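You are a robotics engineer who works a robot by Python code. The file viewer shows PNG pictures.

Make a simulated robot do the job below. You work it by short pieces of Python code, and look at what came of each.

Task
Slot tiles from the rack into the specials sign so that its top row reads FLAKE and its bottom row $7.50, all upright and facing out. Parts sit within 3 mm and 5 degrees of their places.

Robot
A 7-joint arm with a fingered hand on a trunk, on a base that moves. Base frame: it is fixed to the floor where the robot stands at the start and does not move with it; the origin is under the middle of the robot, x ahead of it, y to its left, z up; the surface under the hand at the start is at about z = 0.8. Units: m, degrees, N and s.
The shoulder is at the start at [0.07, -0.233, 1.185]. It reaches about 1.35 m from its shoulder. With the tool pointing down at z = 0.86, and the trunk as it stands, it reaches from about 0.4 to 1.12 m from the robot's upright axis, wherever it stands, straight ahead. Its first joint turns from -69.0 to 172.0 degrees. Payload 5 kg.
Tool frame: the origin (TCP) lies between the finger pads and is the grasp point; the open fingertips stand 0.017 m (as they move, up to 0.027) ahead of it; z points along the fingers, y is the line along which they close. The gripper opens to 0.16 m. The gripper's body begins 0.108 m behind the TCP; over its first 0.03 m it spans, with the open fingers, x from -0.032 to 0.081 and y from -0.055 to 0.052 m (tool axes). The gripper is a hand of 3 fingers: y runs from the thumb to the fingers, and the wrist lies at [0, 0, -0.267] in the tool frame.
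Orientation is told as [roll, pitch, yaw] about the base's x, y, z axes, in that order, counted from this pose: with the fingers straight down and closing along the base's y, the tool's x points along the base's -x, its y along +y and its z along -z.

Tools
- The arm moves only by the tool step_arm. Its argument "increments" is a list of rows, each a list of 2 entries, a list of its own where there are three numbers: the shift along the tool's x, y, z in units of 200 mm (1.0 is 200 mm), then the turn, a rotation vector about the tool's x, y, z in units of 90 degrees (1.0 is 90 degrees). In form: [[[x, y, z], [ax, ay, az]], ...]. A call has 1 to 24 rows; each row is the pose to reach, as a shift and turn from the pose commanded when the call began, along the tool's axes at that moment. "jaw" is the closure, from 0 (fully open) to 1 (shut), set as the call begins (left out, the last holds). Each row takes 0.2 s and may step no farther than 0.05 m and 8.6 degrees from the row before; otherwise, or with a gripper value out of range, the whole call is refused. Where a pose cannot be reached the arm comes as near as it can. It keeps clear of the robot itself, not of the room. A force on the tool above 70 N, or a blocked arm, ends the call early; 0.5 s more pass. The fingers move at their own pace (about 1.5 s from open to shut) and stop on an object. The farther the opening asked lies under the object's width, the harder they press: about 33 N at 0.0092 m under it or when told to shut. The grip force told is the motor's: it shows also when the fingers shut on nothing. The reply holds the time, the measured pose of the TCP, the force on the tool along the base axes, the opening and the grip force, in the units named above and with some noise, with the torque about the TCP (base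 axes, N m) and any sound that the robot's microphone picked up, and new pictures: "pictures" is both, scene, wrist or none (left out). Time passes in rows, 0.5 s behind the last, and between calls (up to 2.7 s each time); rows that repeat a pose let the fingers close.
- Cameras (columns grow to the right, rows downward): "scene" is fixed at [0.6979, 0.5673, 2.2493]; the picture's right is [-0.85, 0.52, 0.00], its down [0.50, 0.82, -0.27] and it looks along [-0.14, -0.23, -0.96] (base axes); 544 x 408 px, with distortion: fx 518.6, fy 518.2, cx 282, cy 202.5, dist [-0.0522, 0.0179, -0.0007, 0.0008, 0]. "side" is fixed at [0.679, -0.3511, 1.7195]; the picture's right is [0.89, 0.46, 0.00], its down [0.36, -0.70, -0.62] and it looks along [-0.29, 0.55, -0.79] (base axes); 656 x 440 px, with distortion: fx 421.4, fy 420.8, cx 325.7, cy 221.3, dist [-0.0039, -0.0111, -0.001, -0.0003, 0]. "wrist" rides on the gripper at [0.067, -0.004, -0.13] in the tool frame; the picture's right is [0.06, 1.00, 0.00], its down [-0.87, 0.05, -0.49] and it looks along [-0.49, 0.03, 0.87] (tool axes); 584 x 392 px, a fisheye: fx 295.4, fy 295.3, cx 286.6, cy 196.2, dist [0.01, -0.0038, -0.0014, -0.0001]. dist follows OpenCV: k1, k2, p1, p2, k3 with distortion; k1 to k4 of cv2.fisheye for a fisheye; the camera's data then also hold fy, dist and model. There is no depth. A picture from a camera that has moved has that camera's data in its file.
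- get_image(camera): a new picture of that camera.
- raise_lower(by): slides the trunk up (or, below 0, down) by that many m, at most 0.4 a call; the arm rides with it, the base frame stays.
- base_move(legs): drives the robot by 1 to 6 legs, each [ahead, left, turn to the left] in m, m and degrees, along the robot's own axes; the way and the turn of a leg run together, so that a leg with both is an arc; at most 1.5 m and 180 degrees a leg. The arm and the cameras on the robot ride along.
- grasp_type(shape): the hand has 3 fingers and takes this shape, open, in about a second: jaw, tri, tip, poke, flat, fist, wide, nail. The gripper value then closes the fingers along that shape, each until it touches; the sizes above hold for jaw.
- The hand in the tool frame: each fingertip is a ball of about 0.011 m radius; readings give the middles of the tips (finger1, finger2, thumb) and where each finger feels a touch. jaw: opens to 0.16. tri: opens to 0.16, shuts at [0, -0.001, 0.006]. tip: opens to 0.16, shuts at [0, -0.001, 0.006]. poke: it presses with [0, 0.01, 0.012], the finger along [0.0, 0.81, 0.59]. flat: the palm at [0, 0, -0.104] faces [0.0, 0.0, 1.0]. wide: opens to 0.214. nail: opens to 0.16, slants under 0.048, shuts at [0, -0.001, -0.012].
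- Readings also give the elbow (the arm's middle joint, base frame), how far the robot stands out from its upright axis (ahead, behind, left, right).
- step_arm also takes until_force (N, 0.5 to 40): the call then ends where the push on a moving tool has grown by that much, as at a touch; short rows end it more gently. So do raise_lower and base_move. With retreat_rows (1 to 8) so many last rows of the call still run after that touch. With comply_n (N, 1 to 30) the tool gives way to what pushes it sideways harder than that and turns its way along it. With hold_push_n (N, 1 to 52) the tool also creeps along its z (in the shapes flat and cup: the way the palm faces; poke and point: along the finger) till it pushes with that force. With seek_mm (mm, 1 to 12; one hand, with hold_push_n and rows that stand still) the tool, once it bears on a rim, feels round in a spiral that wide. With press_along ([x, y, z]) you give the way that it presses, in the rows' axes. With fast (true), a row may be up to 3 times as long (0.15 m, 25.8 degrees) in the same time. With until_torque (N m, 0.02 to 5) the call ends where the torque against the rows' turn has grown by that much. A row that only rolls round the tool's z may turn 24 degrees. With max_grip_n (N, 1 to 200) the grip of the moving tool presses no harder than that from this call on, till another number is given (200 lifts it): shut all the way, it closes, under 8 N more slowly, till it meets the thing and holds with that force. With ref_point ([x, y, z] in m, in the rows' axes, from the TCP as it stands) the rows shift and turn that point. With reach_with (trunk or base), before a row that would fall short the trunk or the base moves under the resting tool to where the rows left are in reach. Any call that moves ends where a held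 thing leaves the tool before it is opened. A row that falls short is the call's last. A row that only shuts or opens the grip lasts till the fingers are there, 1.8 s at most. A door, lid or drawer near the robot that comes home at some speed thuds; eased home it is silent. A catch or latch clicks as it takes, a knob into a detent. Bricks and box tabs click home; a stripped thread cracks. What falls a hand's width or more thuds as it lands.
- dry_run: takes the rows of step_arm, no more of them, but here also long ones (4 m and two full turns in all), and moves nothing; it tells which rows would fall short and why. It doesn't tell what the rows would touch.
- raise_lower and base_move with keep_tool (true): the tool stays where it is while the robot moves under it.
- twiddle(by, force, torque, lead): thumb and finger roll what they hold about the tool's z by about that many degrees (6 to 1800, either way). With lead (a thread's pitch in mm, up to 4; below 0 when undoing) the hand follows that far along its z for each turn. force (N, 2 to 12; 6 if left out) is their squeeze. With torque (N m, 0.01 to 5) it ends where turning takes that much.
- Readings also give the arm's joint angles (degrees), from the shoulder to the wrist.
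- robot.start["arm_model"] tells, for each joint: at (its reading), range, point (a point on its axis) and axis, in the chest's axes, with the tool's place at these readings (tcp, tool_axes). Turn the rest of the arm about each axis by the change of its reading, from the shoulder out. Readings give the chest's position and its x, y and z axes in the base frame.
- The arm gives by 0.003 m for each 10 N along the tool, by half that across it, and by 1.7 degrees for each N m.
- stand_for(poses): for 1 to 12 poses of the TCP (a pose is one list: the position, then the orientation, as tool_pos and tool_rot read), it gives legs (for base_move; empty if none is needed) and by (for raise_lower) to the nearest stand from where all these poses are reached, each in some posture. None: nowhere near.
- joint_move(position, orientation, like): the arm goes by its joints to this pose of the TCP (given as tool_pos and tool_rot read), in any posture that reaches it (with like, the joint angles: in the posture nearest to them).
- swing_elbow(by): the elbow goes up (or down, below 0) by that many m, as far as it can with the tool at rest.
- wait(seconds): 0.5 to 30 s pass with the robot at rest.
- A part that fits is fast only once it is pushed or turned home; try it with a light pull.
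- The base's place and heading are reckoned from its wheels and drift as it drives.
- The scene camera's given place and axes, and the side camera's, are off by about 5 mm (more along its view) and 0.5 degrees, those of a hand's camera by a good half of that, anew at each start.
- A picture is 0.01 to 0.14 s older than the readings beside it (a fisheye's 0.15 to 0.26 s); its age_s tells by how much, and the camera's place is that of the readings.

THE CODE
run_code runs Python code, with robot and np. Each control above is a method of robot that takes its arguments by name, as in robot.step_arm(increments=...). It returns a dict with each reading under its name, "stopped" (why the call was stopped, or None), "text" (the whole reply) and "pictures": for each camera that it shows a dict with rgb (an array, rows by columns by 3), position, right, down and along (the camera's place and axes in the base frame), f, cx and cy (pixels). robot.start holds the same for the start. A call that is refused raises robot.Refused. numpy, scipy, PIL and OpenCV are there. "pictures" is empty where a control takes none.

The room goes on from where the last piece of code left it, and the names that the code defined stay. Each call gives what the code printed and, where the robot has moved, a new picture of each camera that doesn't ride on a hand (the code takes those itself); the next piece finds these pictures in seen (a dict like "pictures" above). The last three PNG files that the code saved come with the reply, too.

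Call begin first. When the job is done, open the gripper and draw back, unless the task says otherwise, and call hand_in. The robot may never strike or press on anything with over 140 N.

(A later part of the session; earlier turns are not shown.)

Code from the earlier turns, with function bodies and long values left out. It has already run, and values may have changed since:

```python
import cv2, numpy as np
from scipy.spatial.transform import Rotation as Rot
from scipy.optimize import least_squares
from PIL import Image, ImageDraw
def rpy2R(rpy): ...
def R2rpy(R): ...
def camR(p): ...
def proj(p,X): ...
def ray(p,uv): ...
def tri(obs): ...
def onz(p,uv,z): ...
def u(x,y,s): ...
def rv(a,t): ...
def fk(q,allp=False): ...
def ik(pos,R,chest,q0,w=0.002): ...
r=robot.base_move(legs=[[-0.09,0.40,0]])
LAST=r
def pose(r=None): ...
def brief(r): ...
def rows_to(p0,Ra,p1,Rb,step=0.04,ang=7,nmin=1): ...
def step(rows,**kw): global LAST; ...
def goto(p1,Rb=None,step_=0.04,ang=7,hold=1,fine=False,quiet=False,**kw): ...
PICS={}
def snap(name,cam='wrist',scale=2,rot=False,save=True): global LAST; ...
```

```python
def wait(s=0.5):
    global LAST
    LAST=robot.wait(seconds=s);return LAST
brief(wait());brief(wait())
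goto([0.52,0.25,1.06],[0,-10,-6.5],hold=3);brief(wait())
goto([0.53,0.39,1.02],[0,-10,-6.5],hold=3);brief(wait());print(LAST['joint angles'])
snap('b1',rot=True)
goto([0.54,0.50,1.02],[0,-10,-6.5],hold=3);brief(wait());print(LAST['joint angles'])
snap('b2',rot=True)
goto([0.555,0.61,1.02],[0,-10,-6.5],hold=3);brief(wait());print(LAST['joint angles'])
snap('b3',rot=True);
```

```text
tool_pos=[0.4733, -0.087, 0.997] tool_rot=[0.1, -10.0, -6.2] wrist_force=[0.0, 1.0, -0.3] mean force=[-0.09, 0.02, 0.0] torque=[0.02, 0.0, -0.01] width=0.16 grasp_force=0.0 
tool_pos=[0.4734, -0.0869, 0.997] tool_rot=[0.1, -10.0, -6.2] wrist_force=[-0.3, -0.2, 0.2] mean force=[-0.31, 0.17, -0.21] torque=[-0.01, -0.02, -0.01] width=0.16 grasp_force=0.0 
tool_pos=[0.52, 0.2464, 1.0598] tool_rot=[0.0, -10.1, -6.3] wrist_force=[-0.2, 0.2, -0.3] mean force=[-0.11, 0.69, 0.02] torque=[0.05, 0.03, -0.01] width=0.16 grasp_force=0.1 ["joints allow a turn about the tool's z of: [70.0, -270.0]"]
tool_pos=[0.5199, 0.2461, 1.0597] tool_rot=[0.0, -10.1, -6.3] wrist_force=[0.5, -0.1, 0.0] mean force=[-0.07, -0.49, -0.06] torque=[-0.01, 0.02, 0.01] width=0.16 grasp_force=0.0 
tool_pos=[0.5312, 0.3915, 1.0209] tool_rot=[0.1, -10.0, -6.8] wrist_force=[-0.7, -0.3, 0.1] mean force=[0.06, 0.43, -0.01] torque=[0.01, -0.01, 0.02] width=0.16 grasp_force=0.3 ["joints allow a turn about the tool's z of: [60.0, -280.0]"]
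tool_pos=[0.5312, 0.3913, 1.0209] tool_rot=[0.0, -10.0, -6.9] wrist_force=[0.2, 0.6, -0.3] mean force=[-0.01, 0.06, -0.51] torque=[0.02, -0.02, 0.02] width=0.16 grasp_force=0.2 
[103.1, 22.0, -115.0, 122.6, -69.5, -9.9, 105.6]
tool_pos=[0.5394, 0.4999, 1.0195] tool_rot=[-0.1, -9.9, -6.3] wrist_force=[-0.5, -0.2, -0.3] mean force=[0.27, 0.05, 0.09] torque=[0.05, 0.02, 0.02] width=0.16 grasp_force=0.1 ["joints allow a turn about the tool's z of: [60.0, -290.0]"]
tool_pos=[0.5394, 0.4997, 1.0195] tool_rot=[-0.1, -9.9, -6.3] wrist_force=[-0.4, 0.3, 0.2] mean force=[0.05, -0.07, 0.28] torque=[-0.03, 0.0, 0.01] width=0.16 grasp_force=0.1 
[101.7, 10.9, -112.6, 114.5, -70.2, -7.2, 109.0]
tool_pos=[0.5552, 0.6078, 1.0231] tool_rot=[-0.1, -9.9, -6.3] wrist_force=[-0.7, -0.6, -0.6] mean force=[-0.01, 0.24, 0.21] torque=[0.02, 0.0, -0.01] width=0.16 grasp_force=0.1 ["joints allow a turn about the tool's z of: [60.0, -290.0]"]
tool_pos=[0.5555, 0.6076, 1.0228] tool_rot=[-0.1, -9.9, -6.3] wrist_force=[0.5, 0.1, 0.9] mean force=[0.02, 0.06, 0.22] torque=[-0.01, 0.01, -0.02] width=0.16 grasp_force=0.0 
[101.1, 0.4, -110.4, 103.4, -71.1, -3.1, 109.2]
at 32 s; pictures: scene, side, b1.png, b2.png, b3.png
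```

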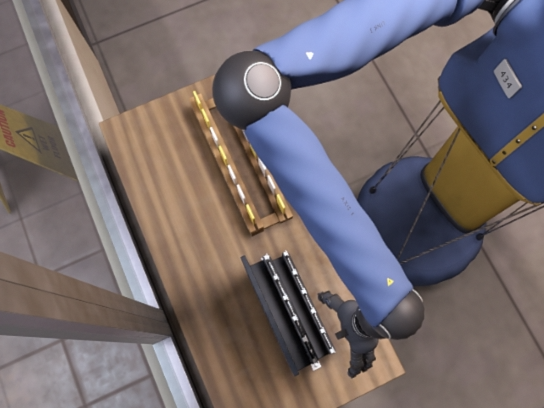

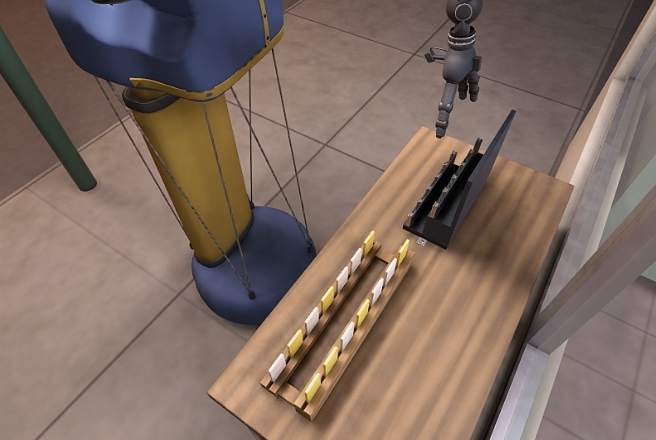

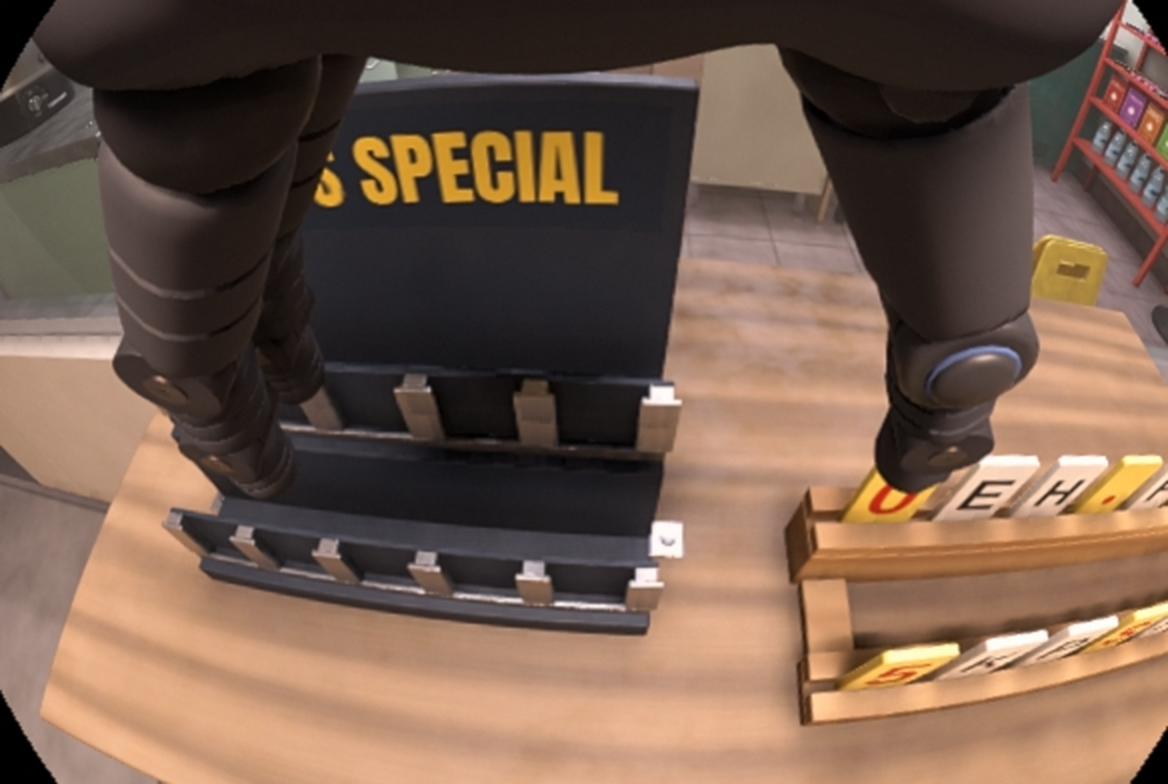

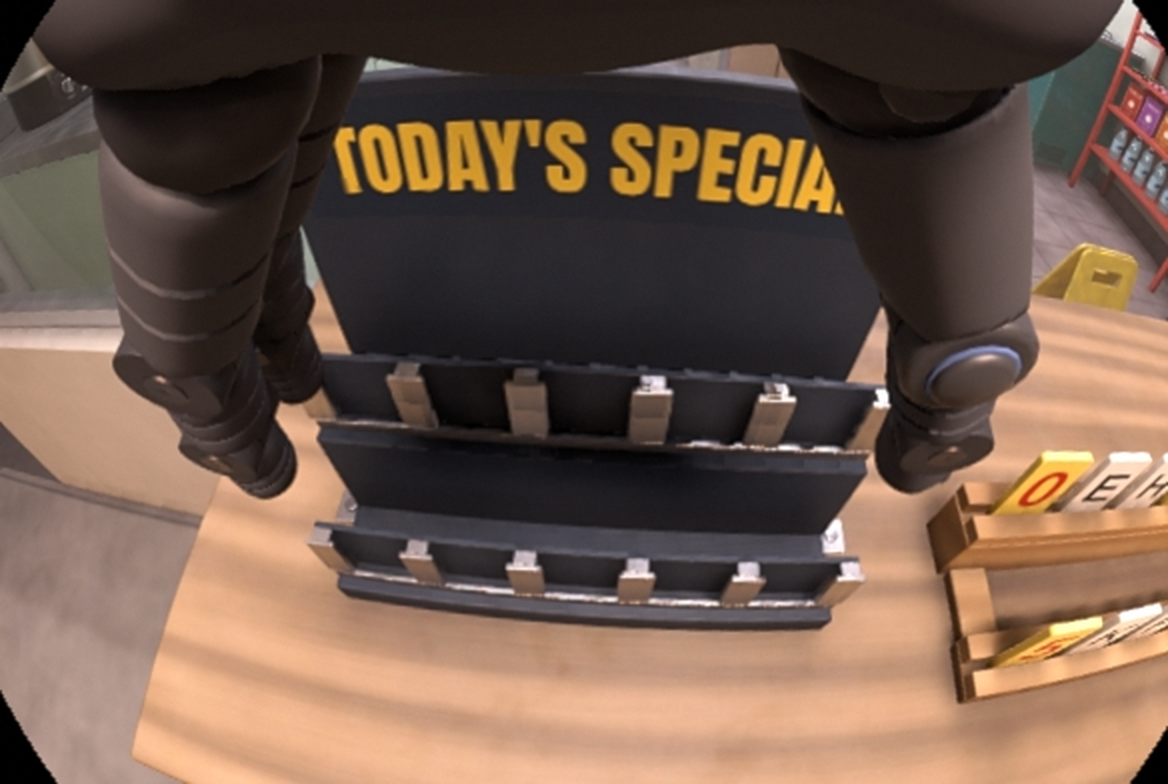

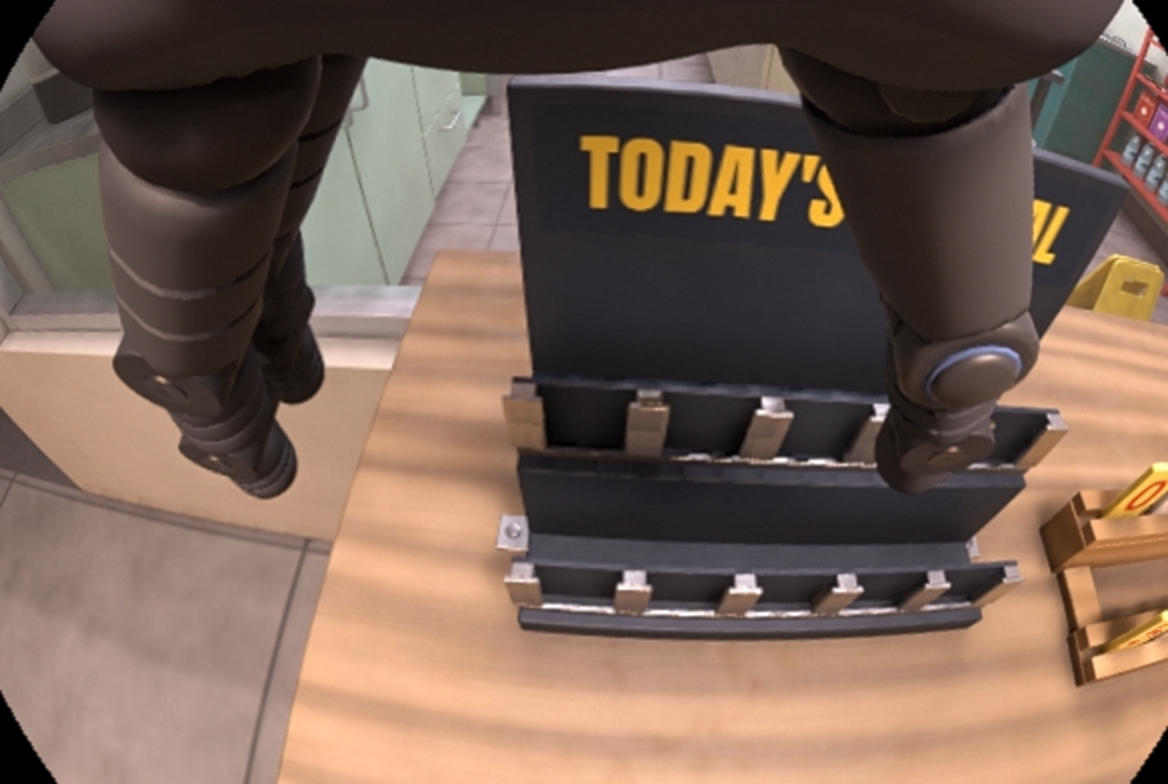

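```python
def crop(name,x0,y0,x1,y1,s=8,rot=False,out=None,gamma=1.0,marks=None,grid=True):
    p=PICS[name] if isinstance(name,str) else name
    a=p['rgb'].astype(float)/255
    a=(a**gamma*255).astype(np.uint8)
    im=Image.fromarray(a[y0:y1,x0:x1]).resize(((x1-x0)*s,(y1-y0)*s),Image.BICUBIC)
    if rot: im=im.rotate(180)
    d=ImageDraw.Draw(im)
    def T(x,y):
        X=(x-x0+.5)*s-.5;Y=(y-y0+.5)*s-.5
        return (im.width-1-X,im.height-1-Y) if rot else (X,Y)
    if grid:
        for x in range((x0+9)//10*10,x1,10):
            X,_=T(x,0);d.line([X,0,X,8],fill=(0,255,0));d.text((X+2,8),str(x),fill=(0,255,0))
        for y in range((y0+9)//10*10,y1,10):
            _,Y=T(0,y);d.line([0,Y,8,Y],fill=(0,255,0));d.text((10,Y-5),str(y),fill=(0,255,0))
    if marks is not None:
        for m in marks:
            if len(m)==2 and np.isscalar(m[0]):
                X,Y=T(*m);d.ellipse([X-2,Y-2,X+2,Y+2],outline=(0,255,255))
            else:
                d.line([T(*q) for q in m],fill=(0,255,255))
    if out: im.save(out)
    return im
crop('b2',180,75,400,225,7,True,'c1.png',0.6)
crop('b1',230,65,400,225,7,True,'c2.png',0.6);
```

```text
at 32 s; pictures: c1.png, c2.png
```

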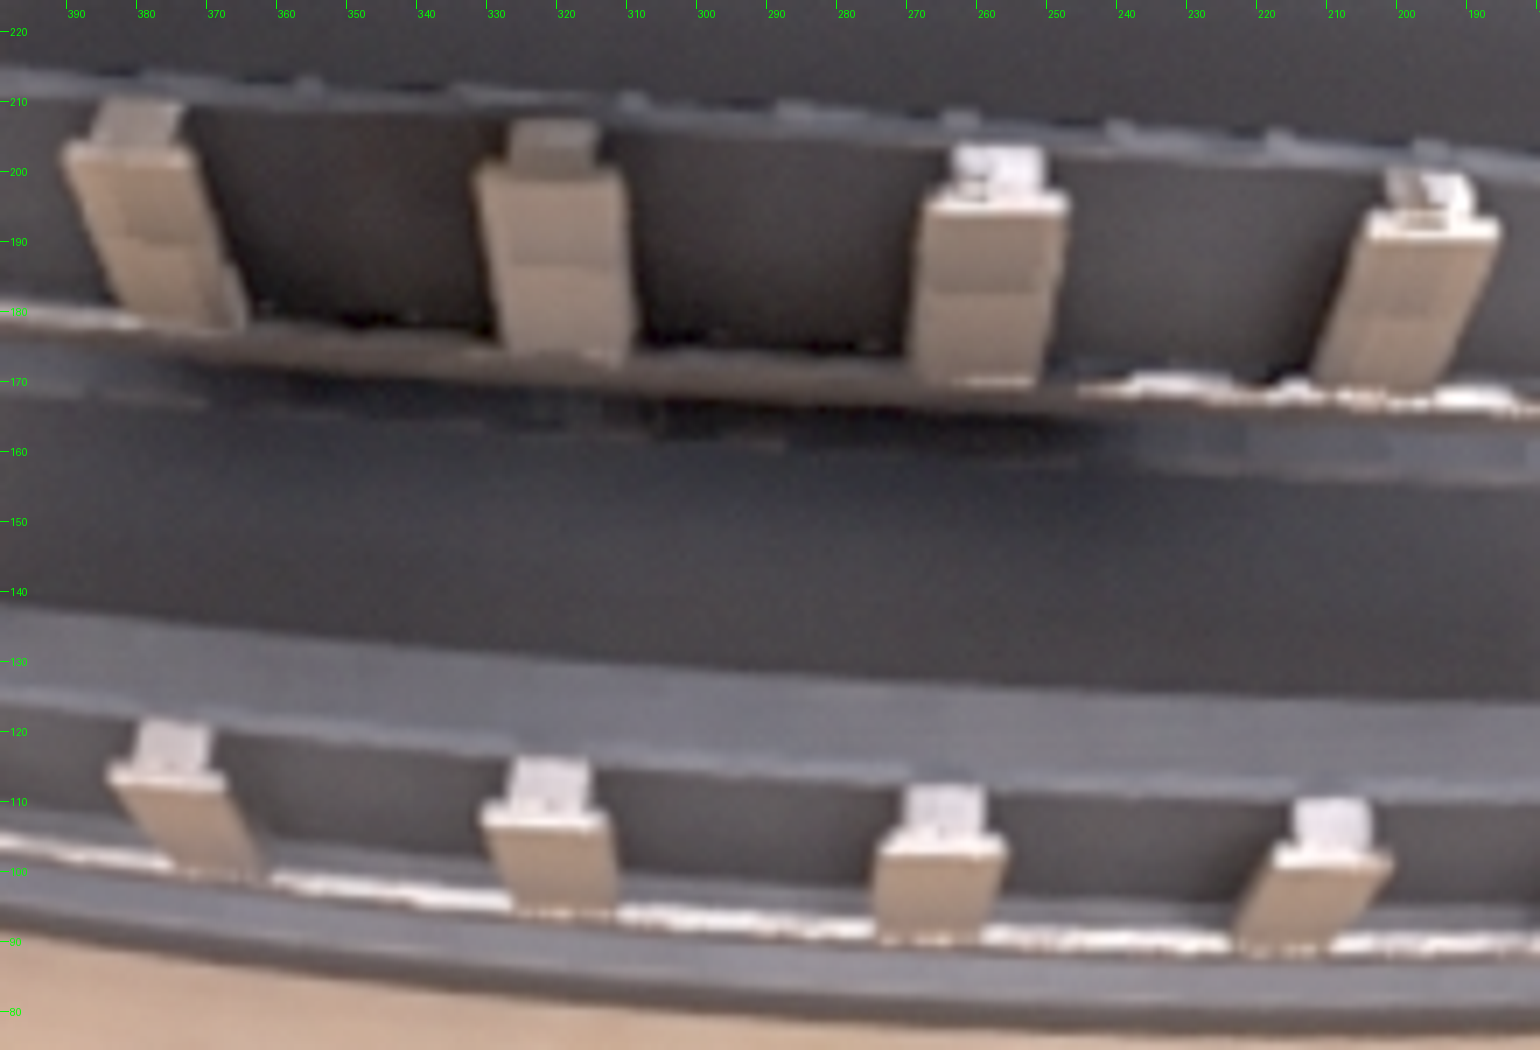

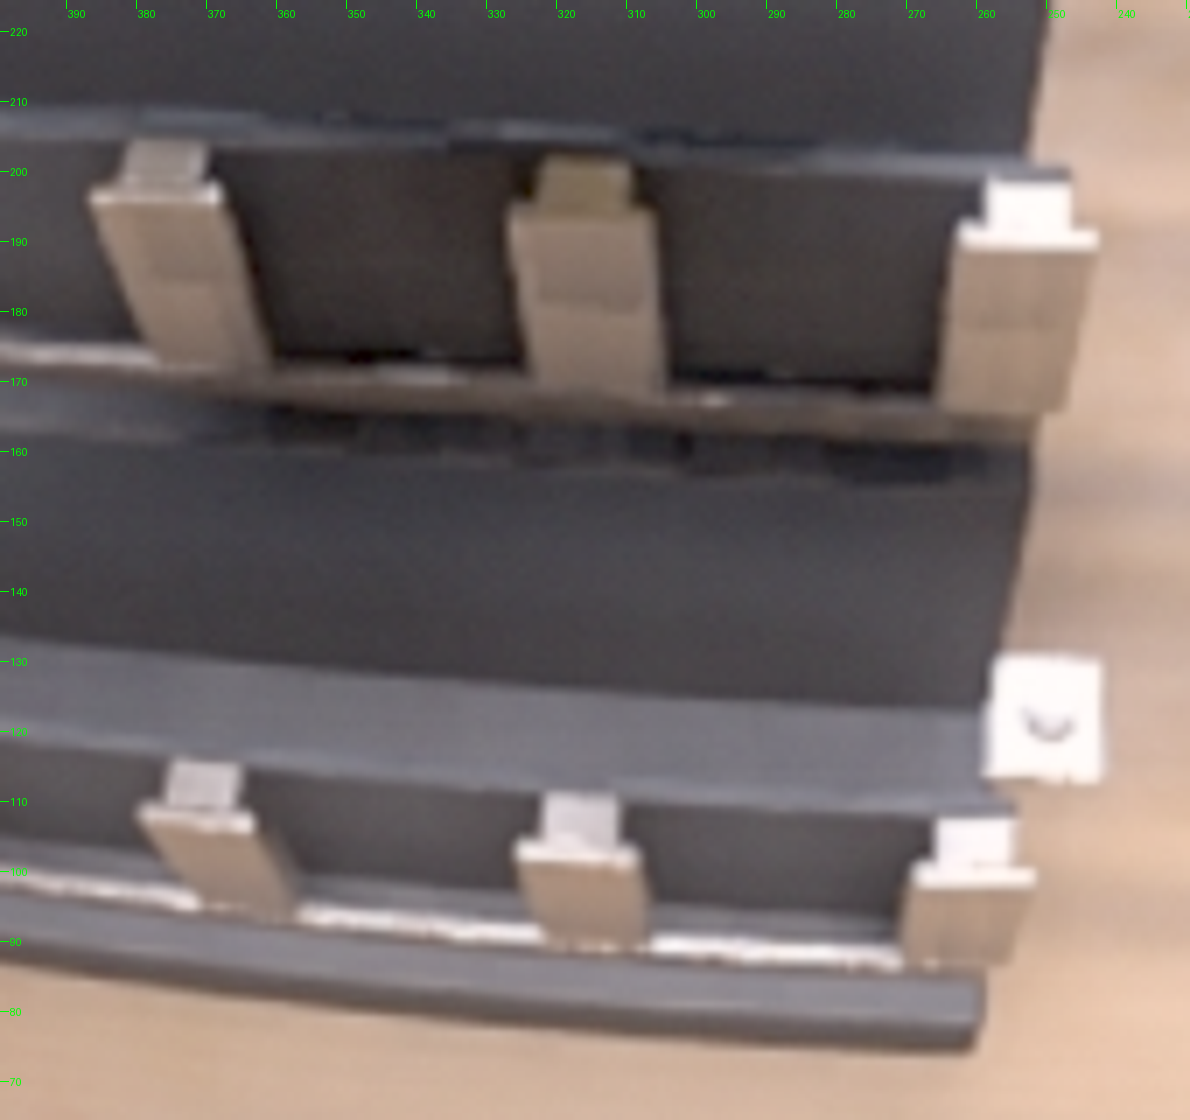

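```python
goto([0.54,0.58,1.13],[0,0,-6.5],hold=3)
views=[([0.54,0.55,1.13],[0,0,20]),([0.56,0.48,1.13],[0,0,50]),([0.60,0.45,1.13],[0,0,83.5]),([0.58,0.30,1.13],[0,0,83.5]),([0.56,0.36,1.14],[0,0,125]),
([0.54,0.20,1.10],[0,0,110]),([0.53,0.13,1.0],[0,0,83.5]),([0.52,0.0,1.0],[0,0,83.5]),([0.52,0.05,1.02],[0,0,45]),([0.52,0.05,1.02],[0,12,0]),([0.52,0.05,1.02],[15,0,-30]),([0.53,0.1,1.02],[-15,0,-45])]
for i,(pp,rr) in enumerate(views):
    goto(pp,rr,hold=3,quiet=True);brief(wait());print(LAST['joint angles'])
    snap(f'v{i}',save=False)
def sheet(names,out,cols=3,s=1):
    ims=[Image.fromarray(PICS[n]['rgb']) for n in names];w,h=ims[0].size
    S=Image.new('RGB',(w*cols,h*((len(ims)+cols-1)//cols)))
    for i,im in enumerate(ims): S.paste(im,(i%cols*w,i//cols*h))
    S.resize((int(S.width*s),int(S.height*s))).save(out)
sheet([f'v{i}' for i in range(12)],'sheet.png')
```

```text
tool_pos=[0.538, 0.5805, 1.1272] tool_rot=[0.1, -0.1, -6.9] wrist_force=[-0.1, 0.3, -0.2] mean force=[-0.43, -0.19, 0.3] torque=[-0.04, 0.01, -0.01] width=0.16 grasp_force=0.1 ["joints allow a turn about the tool's z of: [60.0, -290.0]"]
tool_pos=[0.5394, 0.5513, 1.1321] tool_rot=[0.3, 0.1, 20.1] wrist_force=[0.6, 0.8, -0.3] mean force=[0.11, -0.1, -0.04] torque=[0.02, 0.03, -0.01] width=0.16 grasp_force=0.1 
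[111.4, 8.1, -109.5, 108.2, -67.8, 15.1, 79.9]
tool_pos=[0.5576, 0.4805, 1.1311] tool_rot=[-0.2, 0.2, 49.9] wrist_force=[-0.2, 0.7, -0.4] mean force=[-0.31, 0.21, 0.21] torque=[-0.01, -0.01, -0.01] width=0.16 grasp_force=0.0 
[114.1, 13.8, -114.4, 111.3, -64.9, 15.2, 46.6]
tool_pos=[0.6027, 0.45, 1.1287] tool_rot=[-0.3, 0.2, 83.5] wrist_force=[0.3, 0.5, 0.0] mean force=[-0.53, -0.13, 0.23] torque=[-0.01, 0.07, -0.02] width=0.16 grasp_force=0.0 
[116.6, 14.6, -120.2, 107.7, -61.0, 17.4, 7.9]
tool_pos=[0.5803, 0.2999, 1.1304] tool_rot=[-0.1, -0.4, 83.5] wrist_force=[-0.8, -0.2, 0.7] mean force=[0.33, -0.06, 0.11] torque=[0.0, 0.0, -0.03] width=0.16 grasp_force=0.0 
[120.2, 29.3, -125.0, 117.0, -61.2, 14.7, 0.6]
tool_pos=[0.5594, 0.3607, 1.1368] tool_rot=[0.3, -0.2, 125.1] wrist_force=[-0.1, -0.8, 0.1] mean force=[-0.18, 0.0, -0.09] torque=[-0.01, -0.01, 0.01] width=0.16 grasp_force=0.0 
[121.8, 22.7, -125.1, 117.8, -58.0, 16.6, -33.9]
tool_pos=[0.5387, 0.2023, 1.1006] tool_rot=[-0.1, 0.2, 110.1] wrist_force=[0.4, -0.1, 0.4] mean force=[-0.25, -0.1, 0.42] torque=[0.02, -0.01, 0.0] width=0.16 grasp_force=0.1 
[118.3, 41.2, -125.5, 123.7, -65.5, 8.5, -31.6]
tool_pos=[0.5334, 0.1283, 1.0009] tool_rot=[0.3, -0.1, 83.4] wrist_force=[0.8, 0.5, -0.2] mean force=[0.28, 0.29, 0.14] torque=[0.01, -0.01, 0.01] width=0.16 grasp_force=0.3 
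[108.2, 49.2, -125.8, 120.9, -65.4, -0.5, -14.9]
tool_pos=[0.5206, 0.001, 0.9995] tool_rot=[-0.1, 0.1, 83.4] wrist_force=[-0.2, 0.5, -0.5] mean force=[0.23, 0.01, -0.01] torque=[0.0, 0.03, 0.02] width=0.16 grasp_force=0.0 
[108.6, 62.8, -125.3, 118.9, -69.8, -1.8, -29.6]
tool_pos=[0.5186, 0.049, 1.0206] tool_rot=[0.0, -0.1, 45.0] wrist_force=[-0.4, 0.0, 1.4] mean force=[-0.02, 0.16, 0.28] torque=[0.0, -0.02, 0.02] width=0.16 grasp_force=0.1 
[108.8, 59.5, -122.4, 121.9, -71.5, -0.5, 15.4]
tool_pos=[0.5207, 0.0506, 1.0202] tool_rot=[-0.1, 12.0, 0.2] wrist_force=[0.0, -0.1, 0.3] mean force=[0.17, -0.53, 0.31] torque=[-0.01, 0.02, -0.02] width=0.16 grasp_force=0.0 
[108.0, 53.8, -123.7, 113.6, -75.1, 12.1, 56.8]
tool_pos=[0.5191, 0.0492, 1.0195] tool_rot=[15.1, 0.1, -30.0] wrist_force=[0.1, -0.2, -0.2] mean force=[-0.05, -0.08, 0.17] torque=[-0.06, 0.01, -0.04] width=0.16 grasp_force=0.0 
[106.1, 70.9, -120.2, 123.8, -59.7, -1.6, 81.1]
tool_pos=[0.5313, 0.0989, 1.0199] tool_rot=[-15.1, 0.0, -45.2] wrist_force=[-0.4, -0.3, -0.3] mean force=[-0.43, 0.0, -0.03] torque=[-0.01, 0.01, 0.01] width=0.16 grasp_force=0.0 
[109.2, 41.7, -127.3, 114.4, -76.2, 9.4, 113.3]
at 62 s; pictures: scene, side, sheet.png
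```

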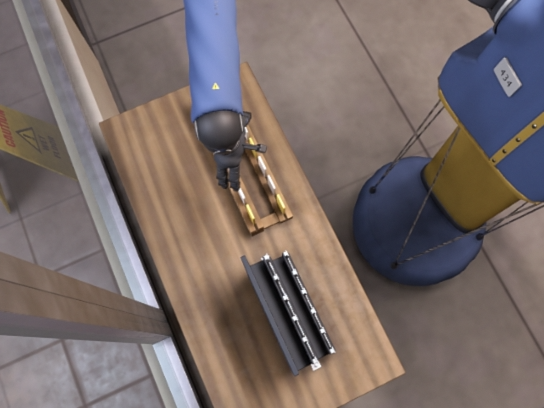

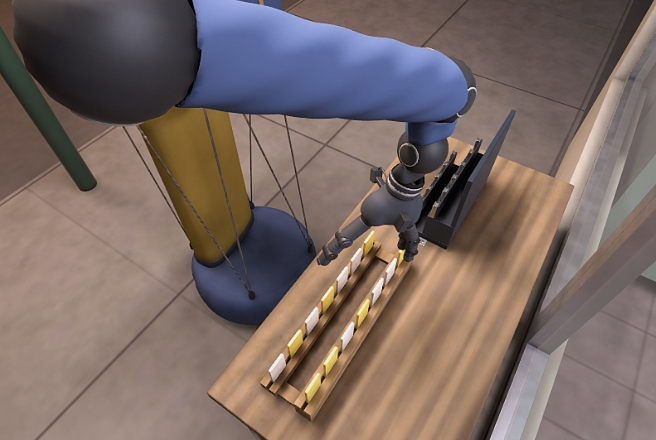

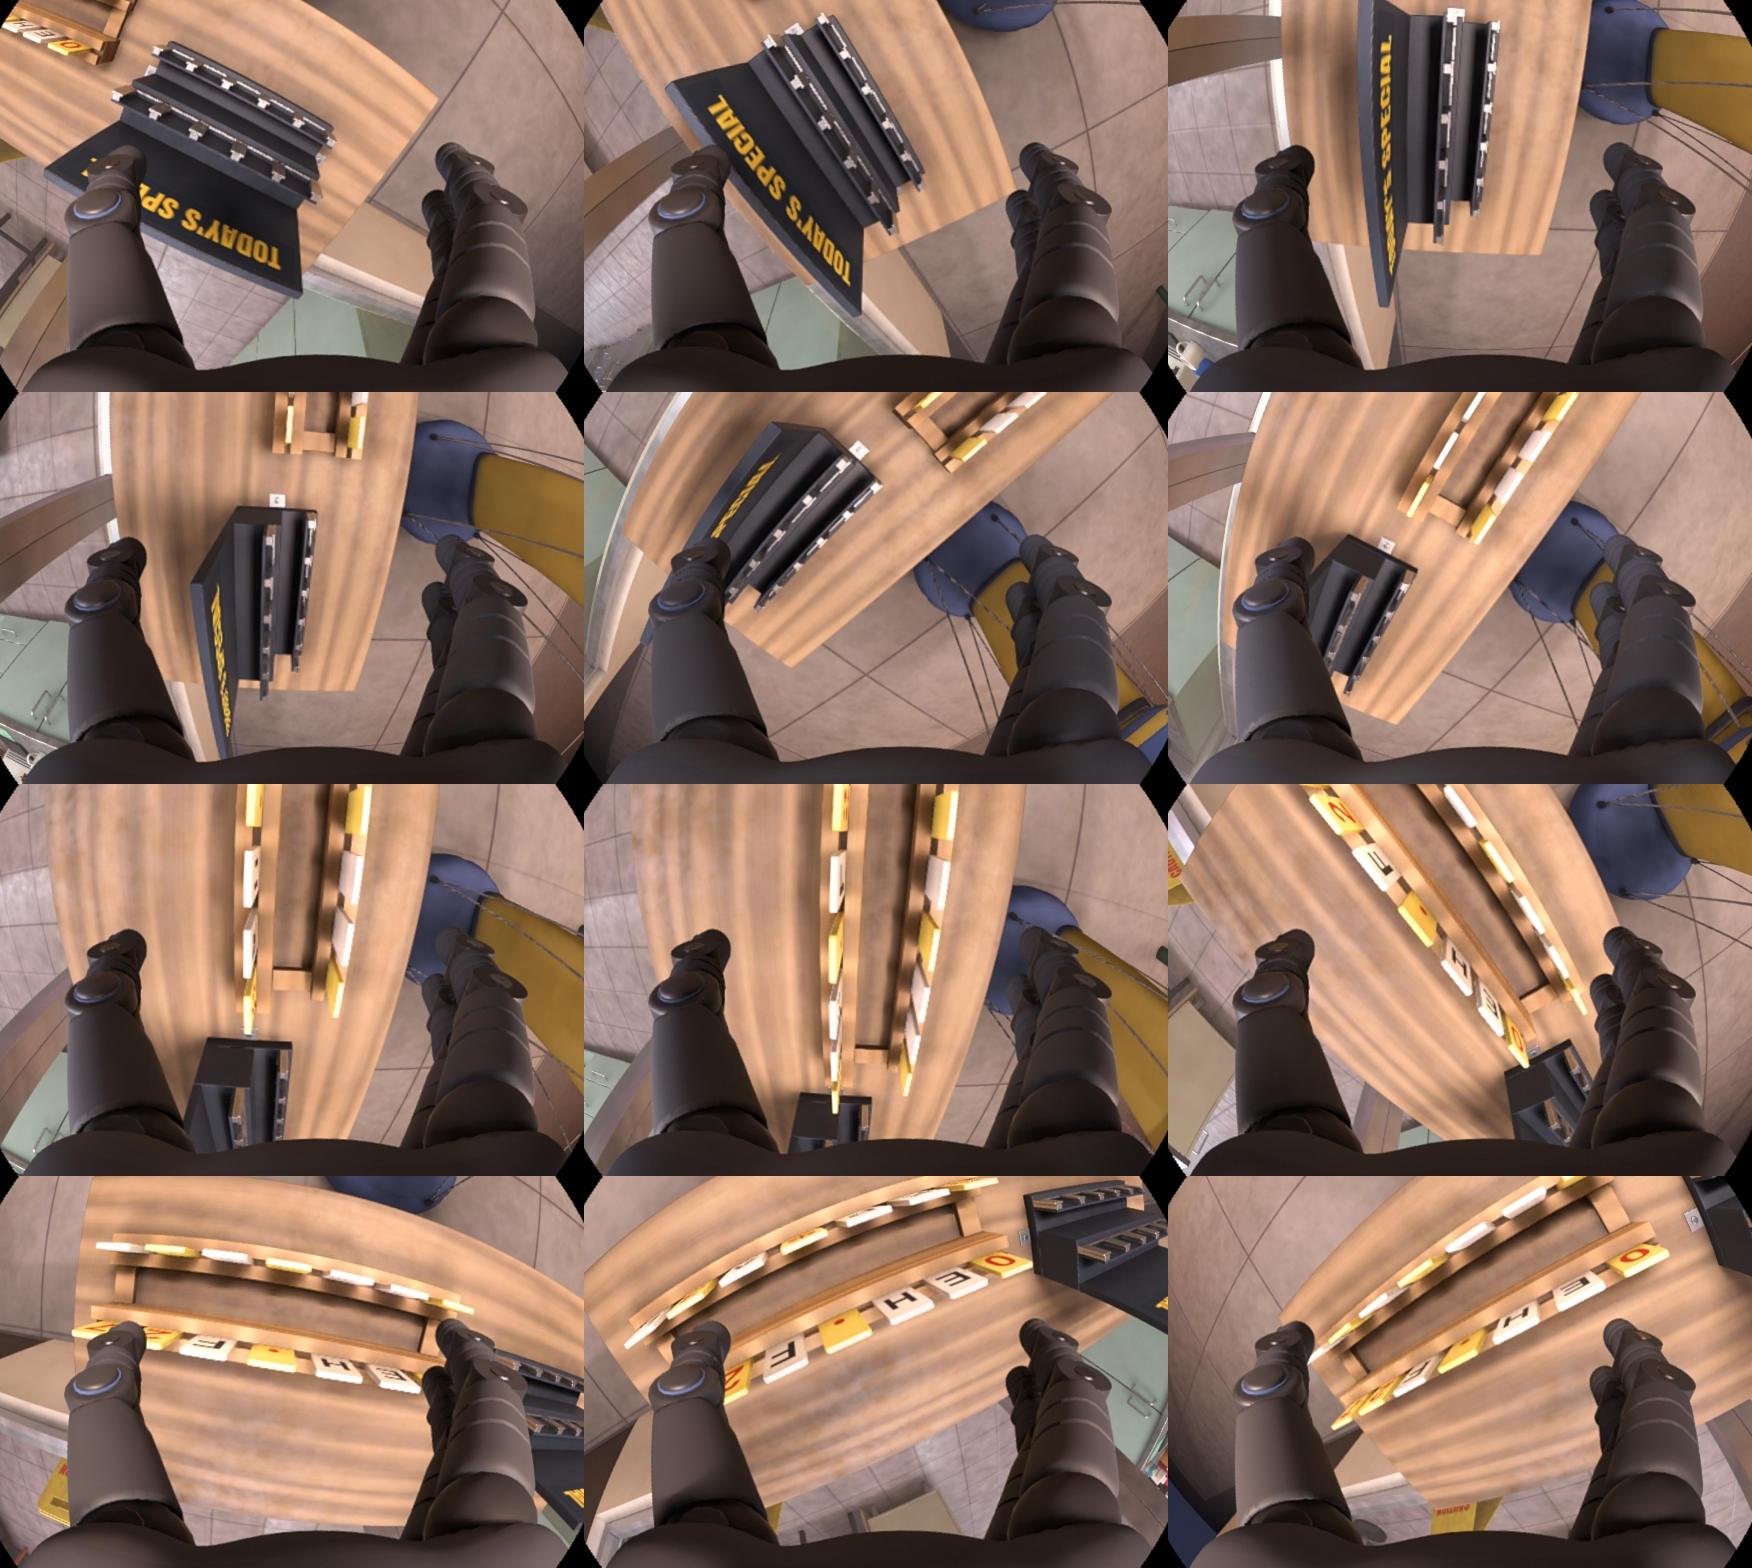

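```python
names=['a1','a2','a3','a4','b1','b2','b3']+[f'v{i}' for i in range(12)]
# nominal camera-in-tool
for n in names[:4]+names[-2:]:
    p=PICS[n];tp,tR=p['tool'];print(n,tR.T@(p['position']-tp),Rot.from_matrix(tR.T@camR(p)).as_rotvec(degrees=True))
stack=np.array([PICS[n]['rgb'].astype(float).mean(2) for n in names])
sd=cv2.GaussianBlur(np.percentile(stack,85,axis=0),(0,0),2)
mask=(sd>125).astype(np.uint8)
mask=cv2.morphologyEx(mask,cv2.MORPH_OPEN,np.ones((21,21),np.uint8))
mask=cv2.erode(mask,np.ones((11,11),np.uint8))
MASK=mask
sift=cv2.SIFT_create(nfeatures=4000,contrastThreshold=0.015,edgeThreshold=8)
def rays(p,uv,local=False):
    uv=np.atleast_2d(uv);x=(uv[:,0]-p['cx'])/p['f'];y=(uv[:,1]-p['cy'])/p['fy'];d=p['dist']
    td=np.maximum(np.hypot(x,y),1e-12);th=td.copy()
    for i in range(12): th=td/(1+d[0]*th**2+d[1]*th**4+d[2]*th**6+d[3]*th**8)
    v=np.stack([np.sin(th)*x/td,np.sin(th)*y/td,np.cos(th)],1)
    return v if local else v@camR(p).T
FE={}
for n in names:
    g=cv2.cvtColor(PICS[n]['rgb'],cv2.COLOR_RGB2GRAY)
    g2=cv2.resize(g,None,fx=2,fy=2,interpolation=cv2.INTER_CUBIC)
    k,d=sift.detectAndCompute(g2,cv2.resize(mask,None,fx=2,fy=2,interpolation=cv2.INTER_NEAREST))
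    uv=(np.array([q.pt for q in k])-0.25+.5)/2-.5;sz=np.array([q.size for q in k])/2
    ok=sz<10
    d=np.sqrt(d/d.sum(1,keepdims=True))
    FE[n]=(uv[ok],d[ok])
M=[]
for i,a in enumerate(names):
    for j,b in enumerate(names):
        if j<=i: continue
        ua,da=FE[a];ub,db=FE[b]
        D=2-2*da@db.T
        ra=rays(PICS[a],ua);rb=rays(PICS[b],ub);t=PICS[b]['position']-PICS[a]['position'];t=t/np.linalg.norm(t)
        na=np.cross(t,ra);na/=np.linalg.norm(na,axis=1)[:,None]
        E=np.abs(na@rb.T)
        D=np.where(E<0.04,D,2)
        o=np.argsort(D,1)[:,:2];d1=D[np.arange(len(D)),o[:,0]];d2=D[np.arange(len(D)),o[:,1]]
        back=D.argmin(0)
        for k in np.where((d1<0.5*d2)&(d1<0.2)&(back[o[:,0]]==np.arange(len(D))))[0]:
            M.append((i,j,ua[k],ub[o[k,0]]))
print(len(M),[len(FE[n][0]) for n in names])
import collections
print(collections.Counter((names[m[0]],names[m[1]]) for m in M).most_common(50))
Image.fromarray((PICS['v2']['rgb']*(0.3+0.7*mask[...,None])).astype(np.uint8)).save('mask.png')
```

```text
a1 [ 0.0666 -0.0029 -0.1304] [-23.5689 -22.2322  84.3058]
a2 [ 0.0659 -0.0044 -0.1308] [-23.6909 -22.1843  84.2956]
a3 [ 0.0672 -0.0029 -0.1303] [-23.7076 -22.2935  84.3629]
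a4 [ 0.0662 -0.0039 -0.1313] [-23.5624 -22.1882  84.4751]
v10 [ 0.0666 -0.003  -0.1288] [-23.6108 -22.1577  84.4102]
v11 [ 0.0662 -0.0036 -0.1301] [-23.5517 -22.1999  84.4332]
5502 [1472, 1207, 1124, 1150, 1024, 1052, 968, 1265, 1183, 1022, 960, 813, 817, 620, 688, 963, 773, 1172, 773]
[(('a3', 'a4'), 253), (('a2', 'a3'), 237), (('b1', 'b2'), 200), (('b2', 'b3'), 171), (('a1', 'b1'), 158), (('a1', 'a2'), 132), (('v6', 'v7'), 128), (('a2', 'a4'), 107), (('v2', 'v3'), 104), (('a2', 'b1'), 97), (('b1', 'b3'), 97), (('a3', 'v10'), 96), (('a1', 'b2'), 91), (('a1', 'a3'), 88), (('v2', 'v4'), 84), (('v0', 'v1'), 81), (('b2', 'v0'), 75), (('a4', 'v10'), 74), (('v3', 'v4'), 74), (('v8', 'v10'), 69), (('a1', 'a4'), 67), (('a1', 'b3'), 66), (('v8', 'v9'), 66), (('b3', 'v0'), 63), (('v4', 'v5'), 61), (('v3', 'v5'), 60), (('a2', 'v10'), 56), (('v1', 'v4'), 56), (('a2', 'b2'), 55), (('a3', 'b1'), 53), (('v0', 'v2'), 53), (('a1', 'v1'), 52), (('v3', 'v6'), 51), (('v5', 'v6'), 51), (('v1', 'v2'), 50), (('v9', 'v10'), 47), (('v9', 'v11'), 46), (('a1', 'v0'), 44), (('a4', 'b1'), 42), (('a3', 'b2'), 40), (('v6', 'v10'), 40), (('v7', 'v10'), 40), (('b1', 'v0'), 38), (('a1', 'v10'), 37), (('a4', 'b2'), 34), (('a2', 'b3'), 33), (('b1', 'v1'), 32), (('a2', 'v8'), 31), (('v3', 'v7'), 30), (('a4', 'v9'), 29)]
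at 62 s; pictures: mask.png
```

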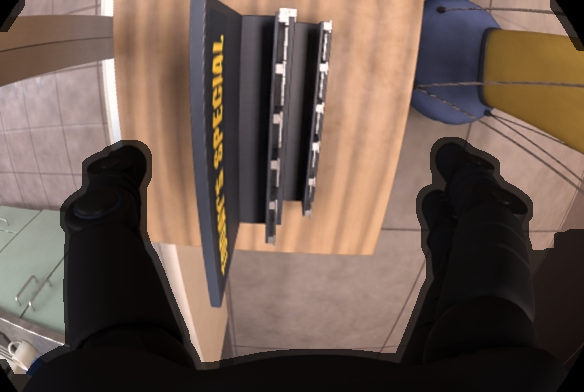

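```python
I_=np.array([m[0] for m in M]);J_=np.array([m[1] for m in M])
RA=rays(PICS['a1'],np.array([m[2] for m in M]),True);RB=rays(PICS['a1'],np.array([m[3] for m in M]),True)
CT=np.mean([PICS[n]['tool'][1].T@(PICS[n]['position']-PICS[n]['tool'][0]) for n in names],0)
CR=Rot.from_matrix([PICS[n]['tool'][1].T@camR(PICS[n]) for n in names]).mean().as_matrix()
print(CT)
def epi(Ps,Rs):
    ra=np.einsum('nij,nj->ni',Rs[I_],RA);rb=np.einsum('nij,nj->ni',Rs[J_],RB);t=Ps[J_]-Ps[I_]
    na=np.cross(t,ra);nb=np.cross(t,rb)
    return (na*rb).sum(1)/np.sqrt((na**2).sum(1)+(nb**2).sum(1))*295
def camposes(x,mode,per=False):
    if mode=='cam': Ps=np.array([PICS[n]['position'] for n in names]);Rs=np.array([camR(PICS[n]) for n in names])
    else: Ps=np.array([PICS[n]['tool'][0]+PICS[n]['tool'][1]@CT for n in names]);Rs=np.array([PICS[n]['tool'][1]@CR for n in names])
    Ps=Ps+Rs@(x[:3]*1e-3);Rs=Rs@Rot.from_rotvec(x[3:6],degrees=True).as_matrix()
    if per:
        y=x[6:].reshape(-1,6);Ps=Ps+y[:,:3]*1e-3;Rs=Rot.from_rotvec(y[:,3:],degrees=True).as_matrix()@Rs
    return Ps,Rs
SOL={}
for mode in('cam','tool'):
    s=least_squares(lambda x:epi(*camposes(x,mode)),np.zeros(6),loss='cauchy',f_scale=0.5)
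    print(mode,s.x,np.median(np.abs(s.fun)),np.median(np.abs(epi(*camposes(np.zeros(6),mode)))))
    def f(x):
        e=epi(*camposes(x,mode,True));y=x[6:].reshape(-1,6)
        e=np.sign(e)*np.sqrt(np.log1p((e/0.3)**2))*0.5
        return np.r_[e,(y[:,:3]/0.7).ravel(),(y[:,3:]/0.08).ravel()]
    s2=least_squares(f,np.r_[s.x,np.zeros(6*len(names))],max_nfev=40)
    print(mode,s2.x[:6],np.median(np.abs(epi(*camposes(s2.x,mode,True)))),s2.x[6:].reshape(-1,6).std(0))
    SOL[mode]=s2.x
print(SOL['cam'][6:].reshape(-1,6).round(2))
```

```text
[ 0.0661 -0.0042 -0.1292]
cam [-3.3086  3.6647 -1.942  -0.0256  0.4235 -0.2473] 0.5889791912643404 0.8168842761152189
cam [-3.2143  4.094  -2.4109  0.0209  0.4027 -0.2419] 0.3399716137943948 [0.5873 0.4863 0.3733 0.0375 0.0585 0.0364]
tool [-3.5213  2.0264  0.059  -0.0229  0.4341 -0.2065] 0.5551452094872564 0.756356832974142
tool [-3.6417  2.7174 -1.4744  0.0231  0.4386 -0.2377] 0.3402410168016323 [0.5168 0.4829 0.3666 0.0309 0.0562 0.036 ]
[[ 1.41 -1.35 -0.42  0.09  0.07 -0.01]
 [-0.37  0.15 -0.6   0.02  0.06 -0.08]
 [ 0.28  0.3   0.07 -0.03  0.03  0.04]
 [ 0.42  0.07 -0.69  0.04  0.01  0.02]
 [-0.08  0.94  0.11 -0.02 -0.02  0.08]
 [-0.82 -0.14  0.06 -0.07  0.11 -0.02]
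 [ 0.15 -0.31  0.5  -0.03 -0.06  0.03]
 [ 0.28  0.1  -0.15 -0.01 -0.13  0.04]
 [-0.4   0.71  0.02 -0.01  0.02 -0.04]
 [ 0.88  0.26 -0.21  0.    0.07 -0.01]
 [ 0.05 -0.66  0.4  -0.03  0.04  0.01]
 [-0.52  0.31  0.11  0.02  0.01  0.03]
 [-0.18 -0.27  0.62 -0.01  0.01 -0.05]
 [-0.31  0.22  0.07  0.03  0.04  0.03]
 [ 0.   -0.4   0.16 -0.02 -0.05  0.  ]
 [ 0.41 -0.28 -0.71 -0.09 -0.05 -0.01]
 [-0.57  0.27  0.29 -0.01 -0.08 -0.01]
 [-1.13  0.04  0.35  0.02 -0.04 -0.05]
 [ 0.52  0.05  0.02 -0.01 -0.02 -0.03]]
at 62 s; pictures: none, as the robot has not moved
```

```python
def basecam(p):
    tp,tR=p['tool']
    P_=(p['position']+tp+tR@CT)/2
    R_=Rot.from_matrix([camR(p),tR@CR]).mean().as_matrix()
    return P_,R_
BP=np.array([basecam(PICS[n])[0] for n in names]);BR=np.array([basecam(PICS[n])[1] for n in names])
def cp(x):
    Ps=BP+BR@(x[:3]*1e-3);Rs=BR@Rot.from_rotvec(x[3:6],degrees=True).as_matrix()
    y=x[6:].reshape(-1,6);return Ps+y[:,:3]*1e-3,Rot.from_rotvec(y[:,3:],degrees=True).as_matrix()@Rs
x=(SOL['cam']+SOL['tool'])/2
e=epi(*cp(x));keep=np.abs(e)<1.2;print(keep.mean())
def f(x):
    e=epi(*cp(x))[keep];y=x[6:].reshape(-1,6)
    e=np.sign(e)*np.sqrt(np.log1p((e/0.3)**2))*0.8
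    return np.r_[e,(y[:,:3]/0.6).ravel(),(y[:,3:]/0.06).ravel(),x[:3]/3]
s=least_squares(f,x,max_nfev=60);XB=s.x
print(XB[:6],np.median(np.abs(epi(*cp(XB))[keep])),XB[6:].reshape(-1,6).std(0))
C=np.linalg.inv(s.jac.T@s.jac);print('sd',np.sqrt(np.diag(C))[:6])
HT=CT+CR@(XB[:3]*1e-3);HR=CR@Rot.from_rotvec(XB[3:6],degrees=True).as_matrix();print('cam in tool',HT, np.sqrt(np.diag(CR@C[:3,:3]@CR.T)))
def mk(p,P_,R_):
    q=dict(p);q['position']=P_;q['right'],q['down'],q['along']=R_.T;return q
def corr(p):
    P_,R_=basecam(p)
    return mk(p,P_+R_@(XB[:3]*1e-3),R_@Rot.from_rotvec(XB[3:6],degrees=True).as_matrix())
Ps,Rs=cp(XB)
CAM={n:mk(PICS[n],Ps[i],Rs[i]) for i,n in enumerate(names)}
def ortho(p,o,ex,ey,w,h,res):
    gx,gy=np.meshgrid(np.arange(w),np.arange(h))
    X=np.array(o)+gx.reshape(-1,1)*res*np.array(ex)+gy.reshape(-1,1)*res*np.array(ey)
    uv=proj(p,X).astype(np.float32)
    return cv2.remap(p['rgb'],uv[:,0].reshape(h,w),uv[:,1].reshape(h,w),cv2.INTER_CUBIC)
# top row, -y end post flange front-top corners; bottom likewise
print(tri([(CAM['b1'],(252.6,189.5)),(CAM['b3'],u(1168-1058,784-427,2))]))
print(tri([(CAM['b1'],(316.5,192.5)),(CAM['b2'],(194.8,190.5))]))
print(tri([(CAM['b1'],(377.2,195.5)),(CAM['b2'],(257.3,194))]))
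print(tri([(CAM['b1'],(317,101.5)),(CAM['b2'],(209.3,100.5))]))
print(tri([(CAM['b1'],(371.4,106.5)),(CAM['b2'],(265,102.3))]))
for k in range(3):
    a=robot.get_image(camera='wrist')['pictures']['wrist'];b=wait();print(a['position'],b['tool_pos'])
```

```text
0.6861141403126136
[-3.4788  3.1115 -1.3084  0.0274  0.4291 -0.2395] 0.16119455468272634 [0.5678 0.436  0.3144 0.0302 0.0469 0.0345]
sd [0.2154 0.6045 0.9598 0.0209 0.0295 0.0365]
cam in tool [ 0.0638 -0.0075 -0.1319] [0.2121 0.2151 1.1144]
(array([0.6017, 0.3556, 0.9384]), [0.8, 0.6])
(array([0.6064, 0.4113, 0.9384]), [0.2, 0.2])
(array([0.6126, 0.4671, 0.938 ]), [0.2, 0.2])
(array([0.5516, 0.4174, 0.863 ]), [0.2, 0.2])
(array([0.5573, 0.4731, 0.8634]), [0.1, 0.1])
[0.5062 0.1673 1.1465] [0.5313, 0.0989, 1.0199]
[0.5062 0.1674 1.1465] [0.5313, 0.099, 1.0199]
[0.5062 0.1674 1.1465] [0.5313, 0.099, 1.0199]
at 63 s; pictures: scene, side
```

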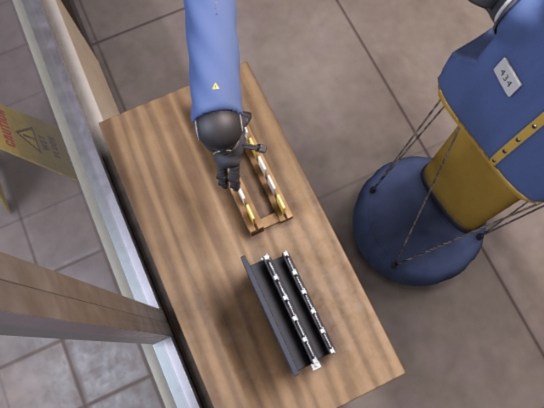

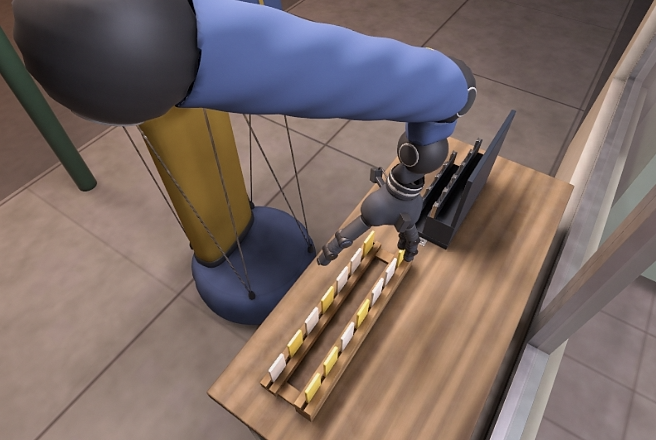

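```python
def frame(yaw):
    a=np.radians(yaw);return np.array([np.cos(a),np.sin(a),0]),np.array([-np.sin(a),np.cos(a),0])
N_,T_=frame(-6.0)   # N_: into the sign, T_: along the row (to the left)
Z_=np.array([0,0,1.])
def sf(X,N=None,T=None):
    X=np.array(X);return np.array([X@N_,X@T_,X@Z_]).T
def fs(n,t,z): return n*N_+t*T_+z*Z_
print(sf([0.6064,0.4113,0.9384]),sf([0.6126,0.4671,0.938]),sf([0.5516,0.4174,0.863]),sf([0.5573,0.4731,0.8634]))
def strips(cams,n0,n1,t0,t1,z,res=0.0002,out='o.png',gamma=0.6,nl=(),tl=()):
    w=int((t1-t0)/res);h=int((n1-n0)/res);ims=[]
    for nm in cams:
        p=CAM[nm] if isinstance(nm,str) else nm
        a=ortho(p,fs(n1,t1,z),-T_,-N_,w,h,res);a=((a/255.)**gamma*255).astype(np.uint8)
        im=Image.fromarray(a);d=ImageDraw.Draw(im)
        for t in np.arange(np.ceil(t0*100)/100,t1,0.01):
            x=(t1-t)/res;d.line([x,0,x,6],fill=(0,255,0));d.text((x+2,4),f'{t*1000:.0f}',fill=(0,255,0))
        for n in np.arange(np.ceil(n0*200)/200,n1,0.005):
            y=(n1-n)/res;d.line([0,y,8,y],fill=(0,255,0));d.text((10,y-5),f'{n*1000:.0f}',fill=(0,255,0))
        for n in nl:
            y=(n1-n)/res
            for x in range(0,w,12): d.line([x,y,x+2,y],fill=(255,0,0))
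        for t in tl:
            x=(t1-t)/res
            for y in range(0,h,12): d.line([x,y,x,y+2],fill=(255,0,0))
        if isinstance(nm,str): d.text((w-30,h-12),nm,fill=(255,255,0))
        ims.append(np.array(im))
    Image.fromarray(np.vstack(ims)).save(out)
strips(['b1','b2','b3','v0','v1','v2','v3'],0.552,0.580,0.40,0.715,0.938,out='o1.png')
strips(['b1','b2','b3','v0','v1','v2','v3'],0.497,0.525,0.40,0.715,0.863,out='o2.png')
```

```text
[0.5601 0.4724 0.9384] [0.5604 0.5286 0.938 ] [0.5049 0.4728 0.863 ] [0.5048 0.5288 0.8634]
at 63 s; pictures: o1.png, o2.png
```

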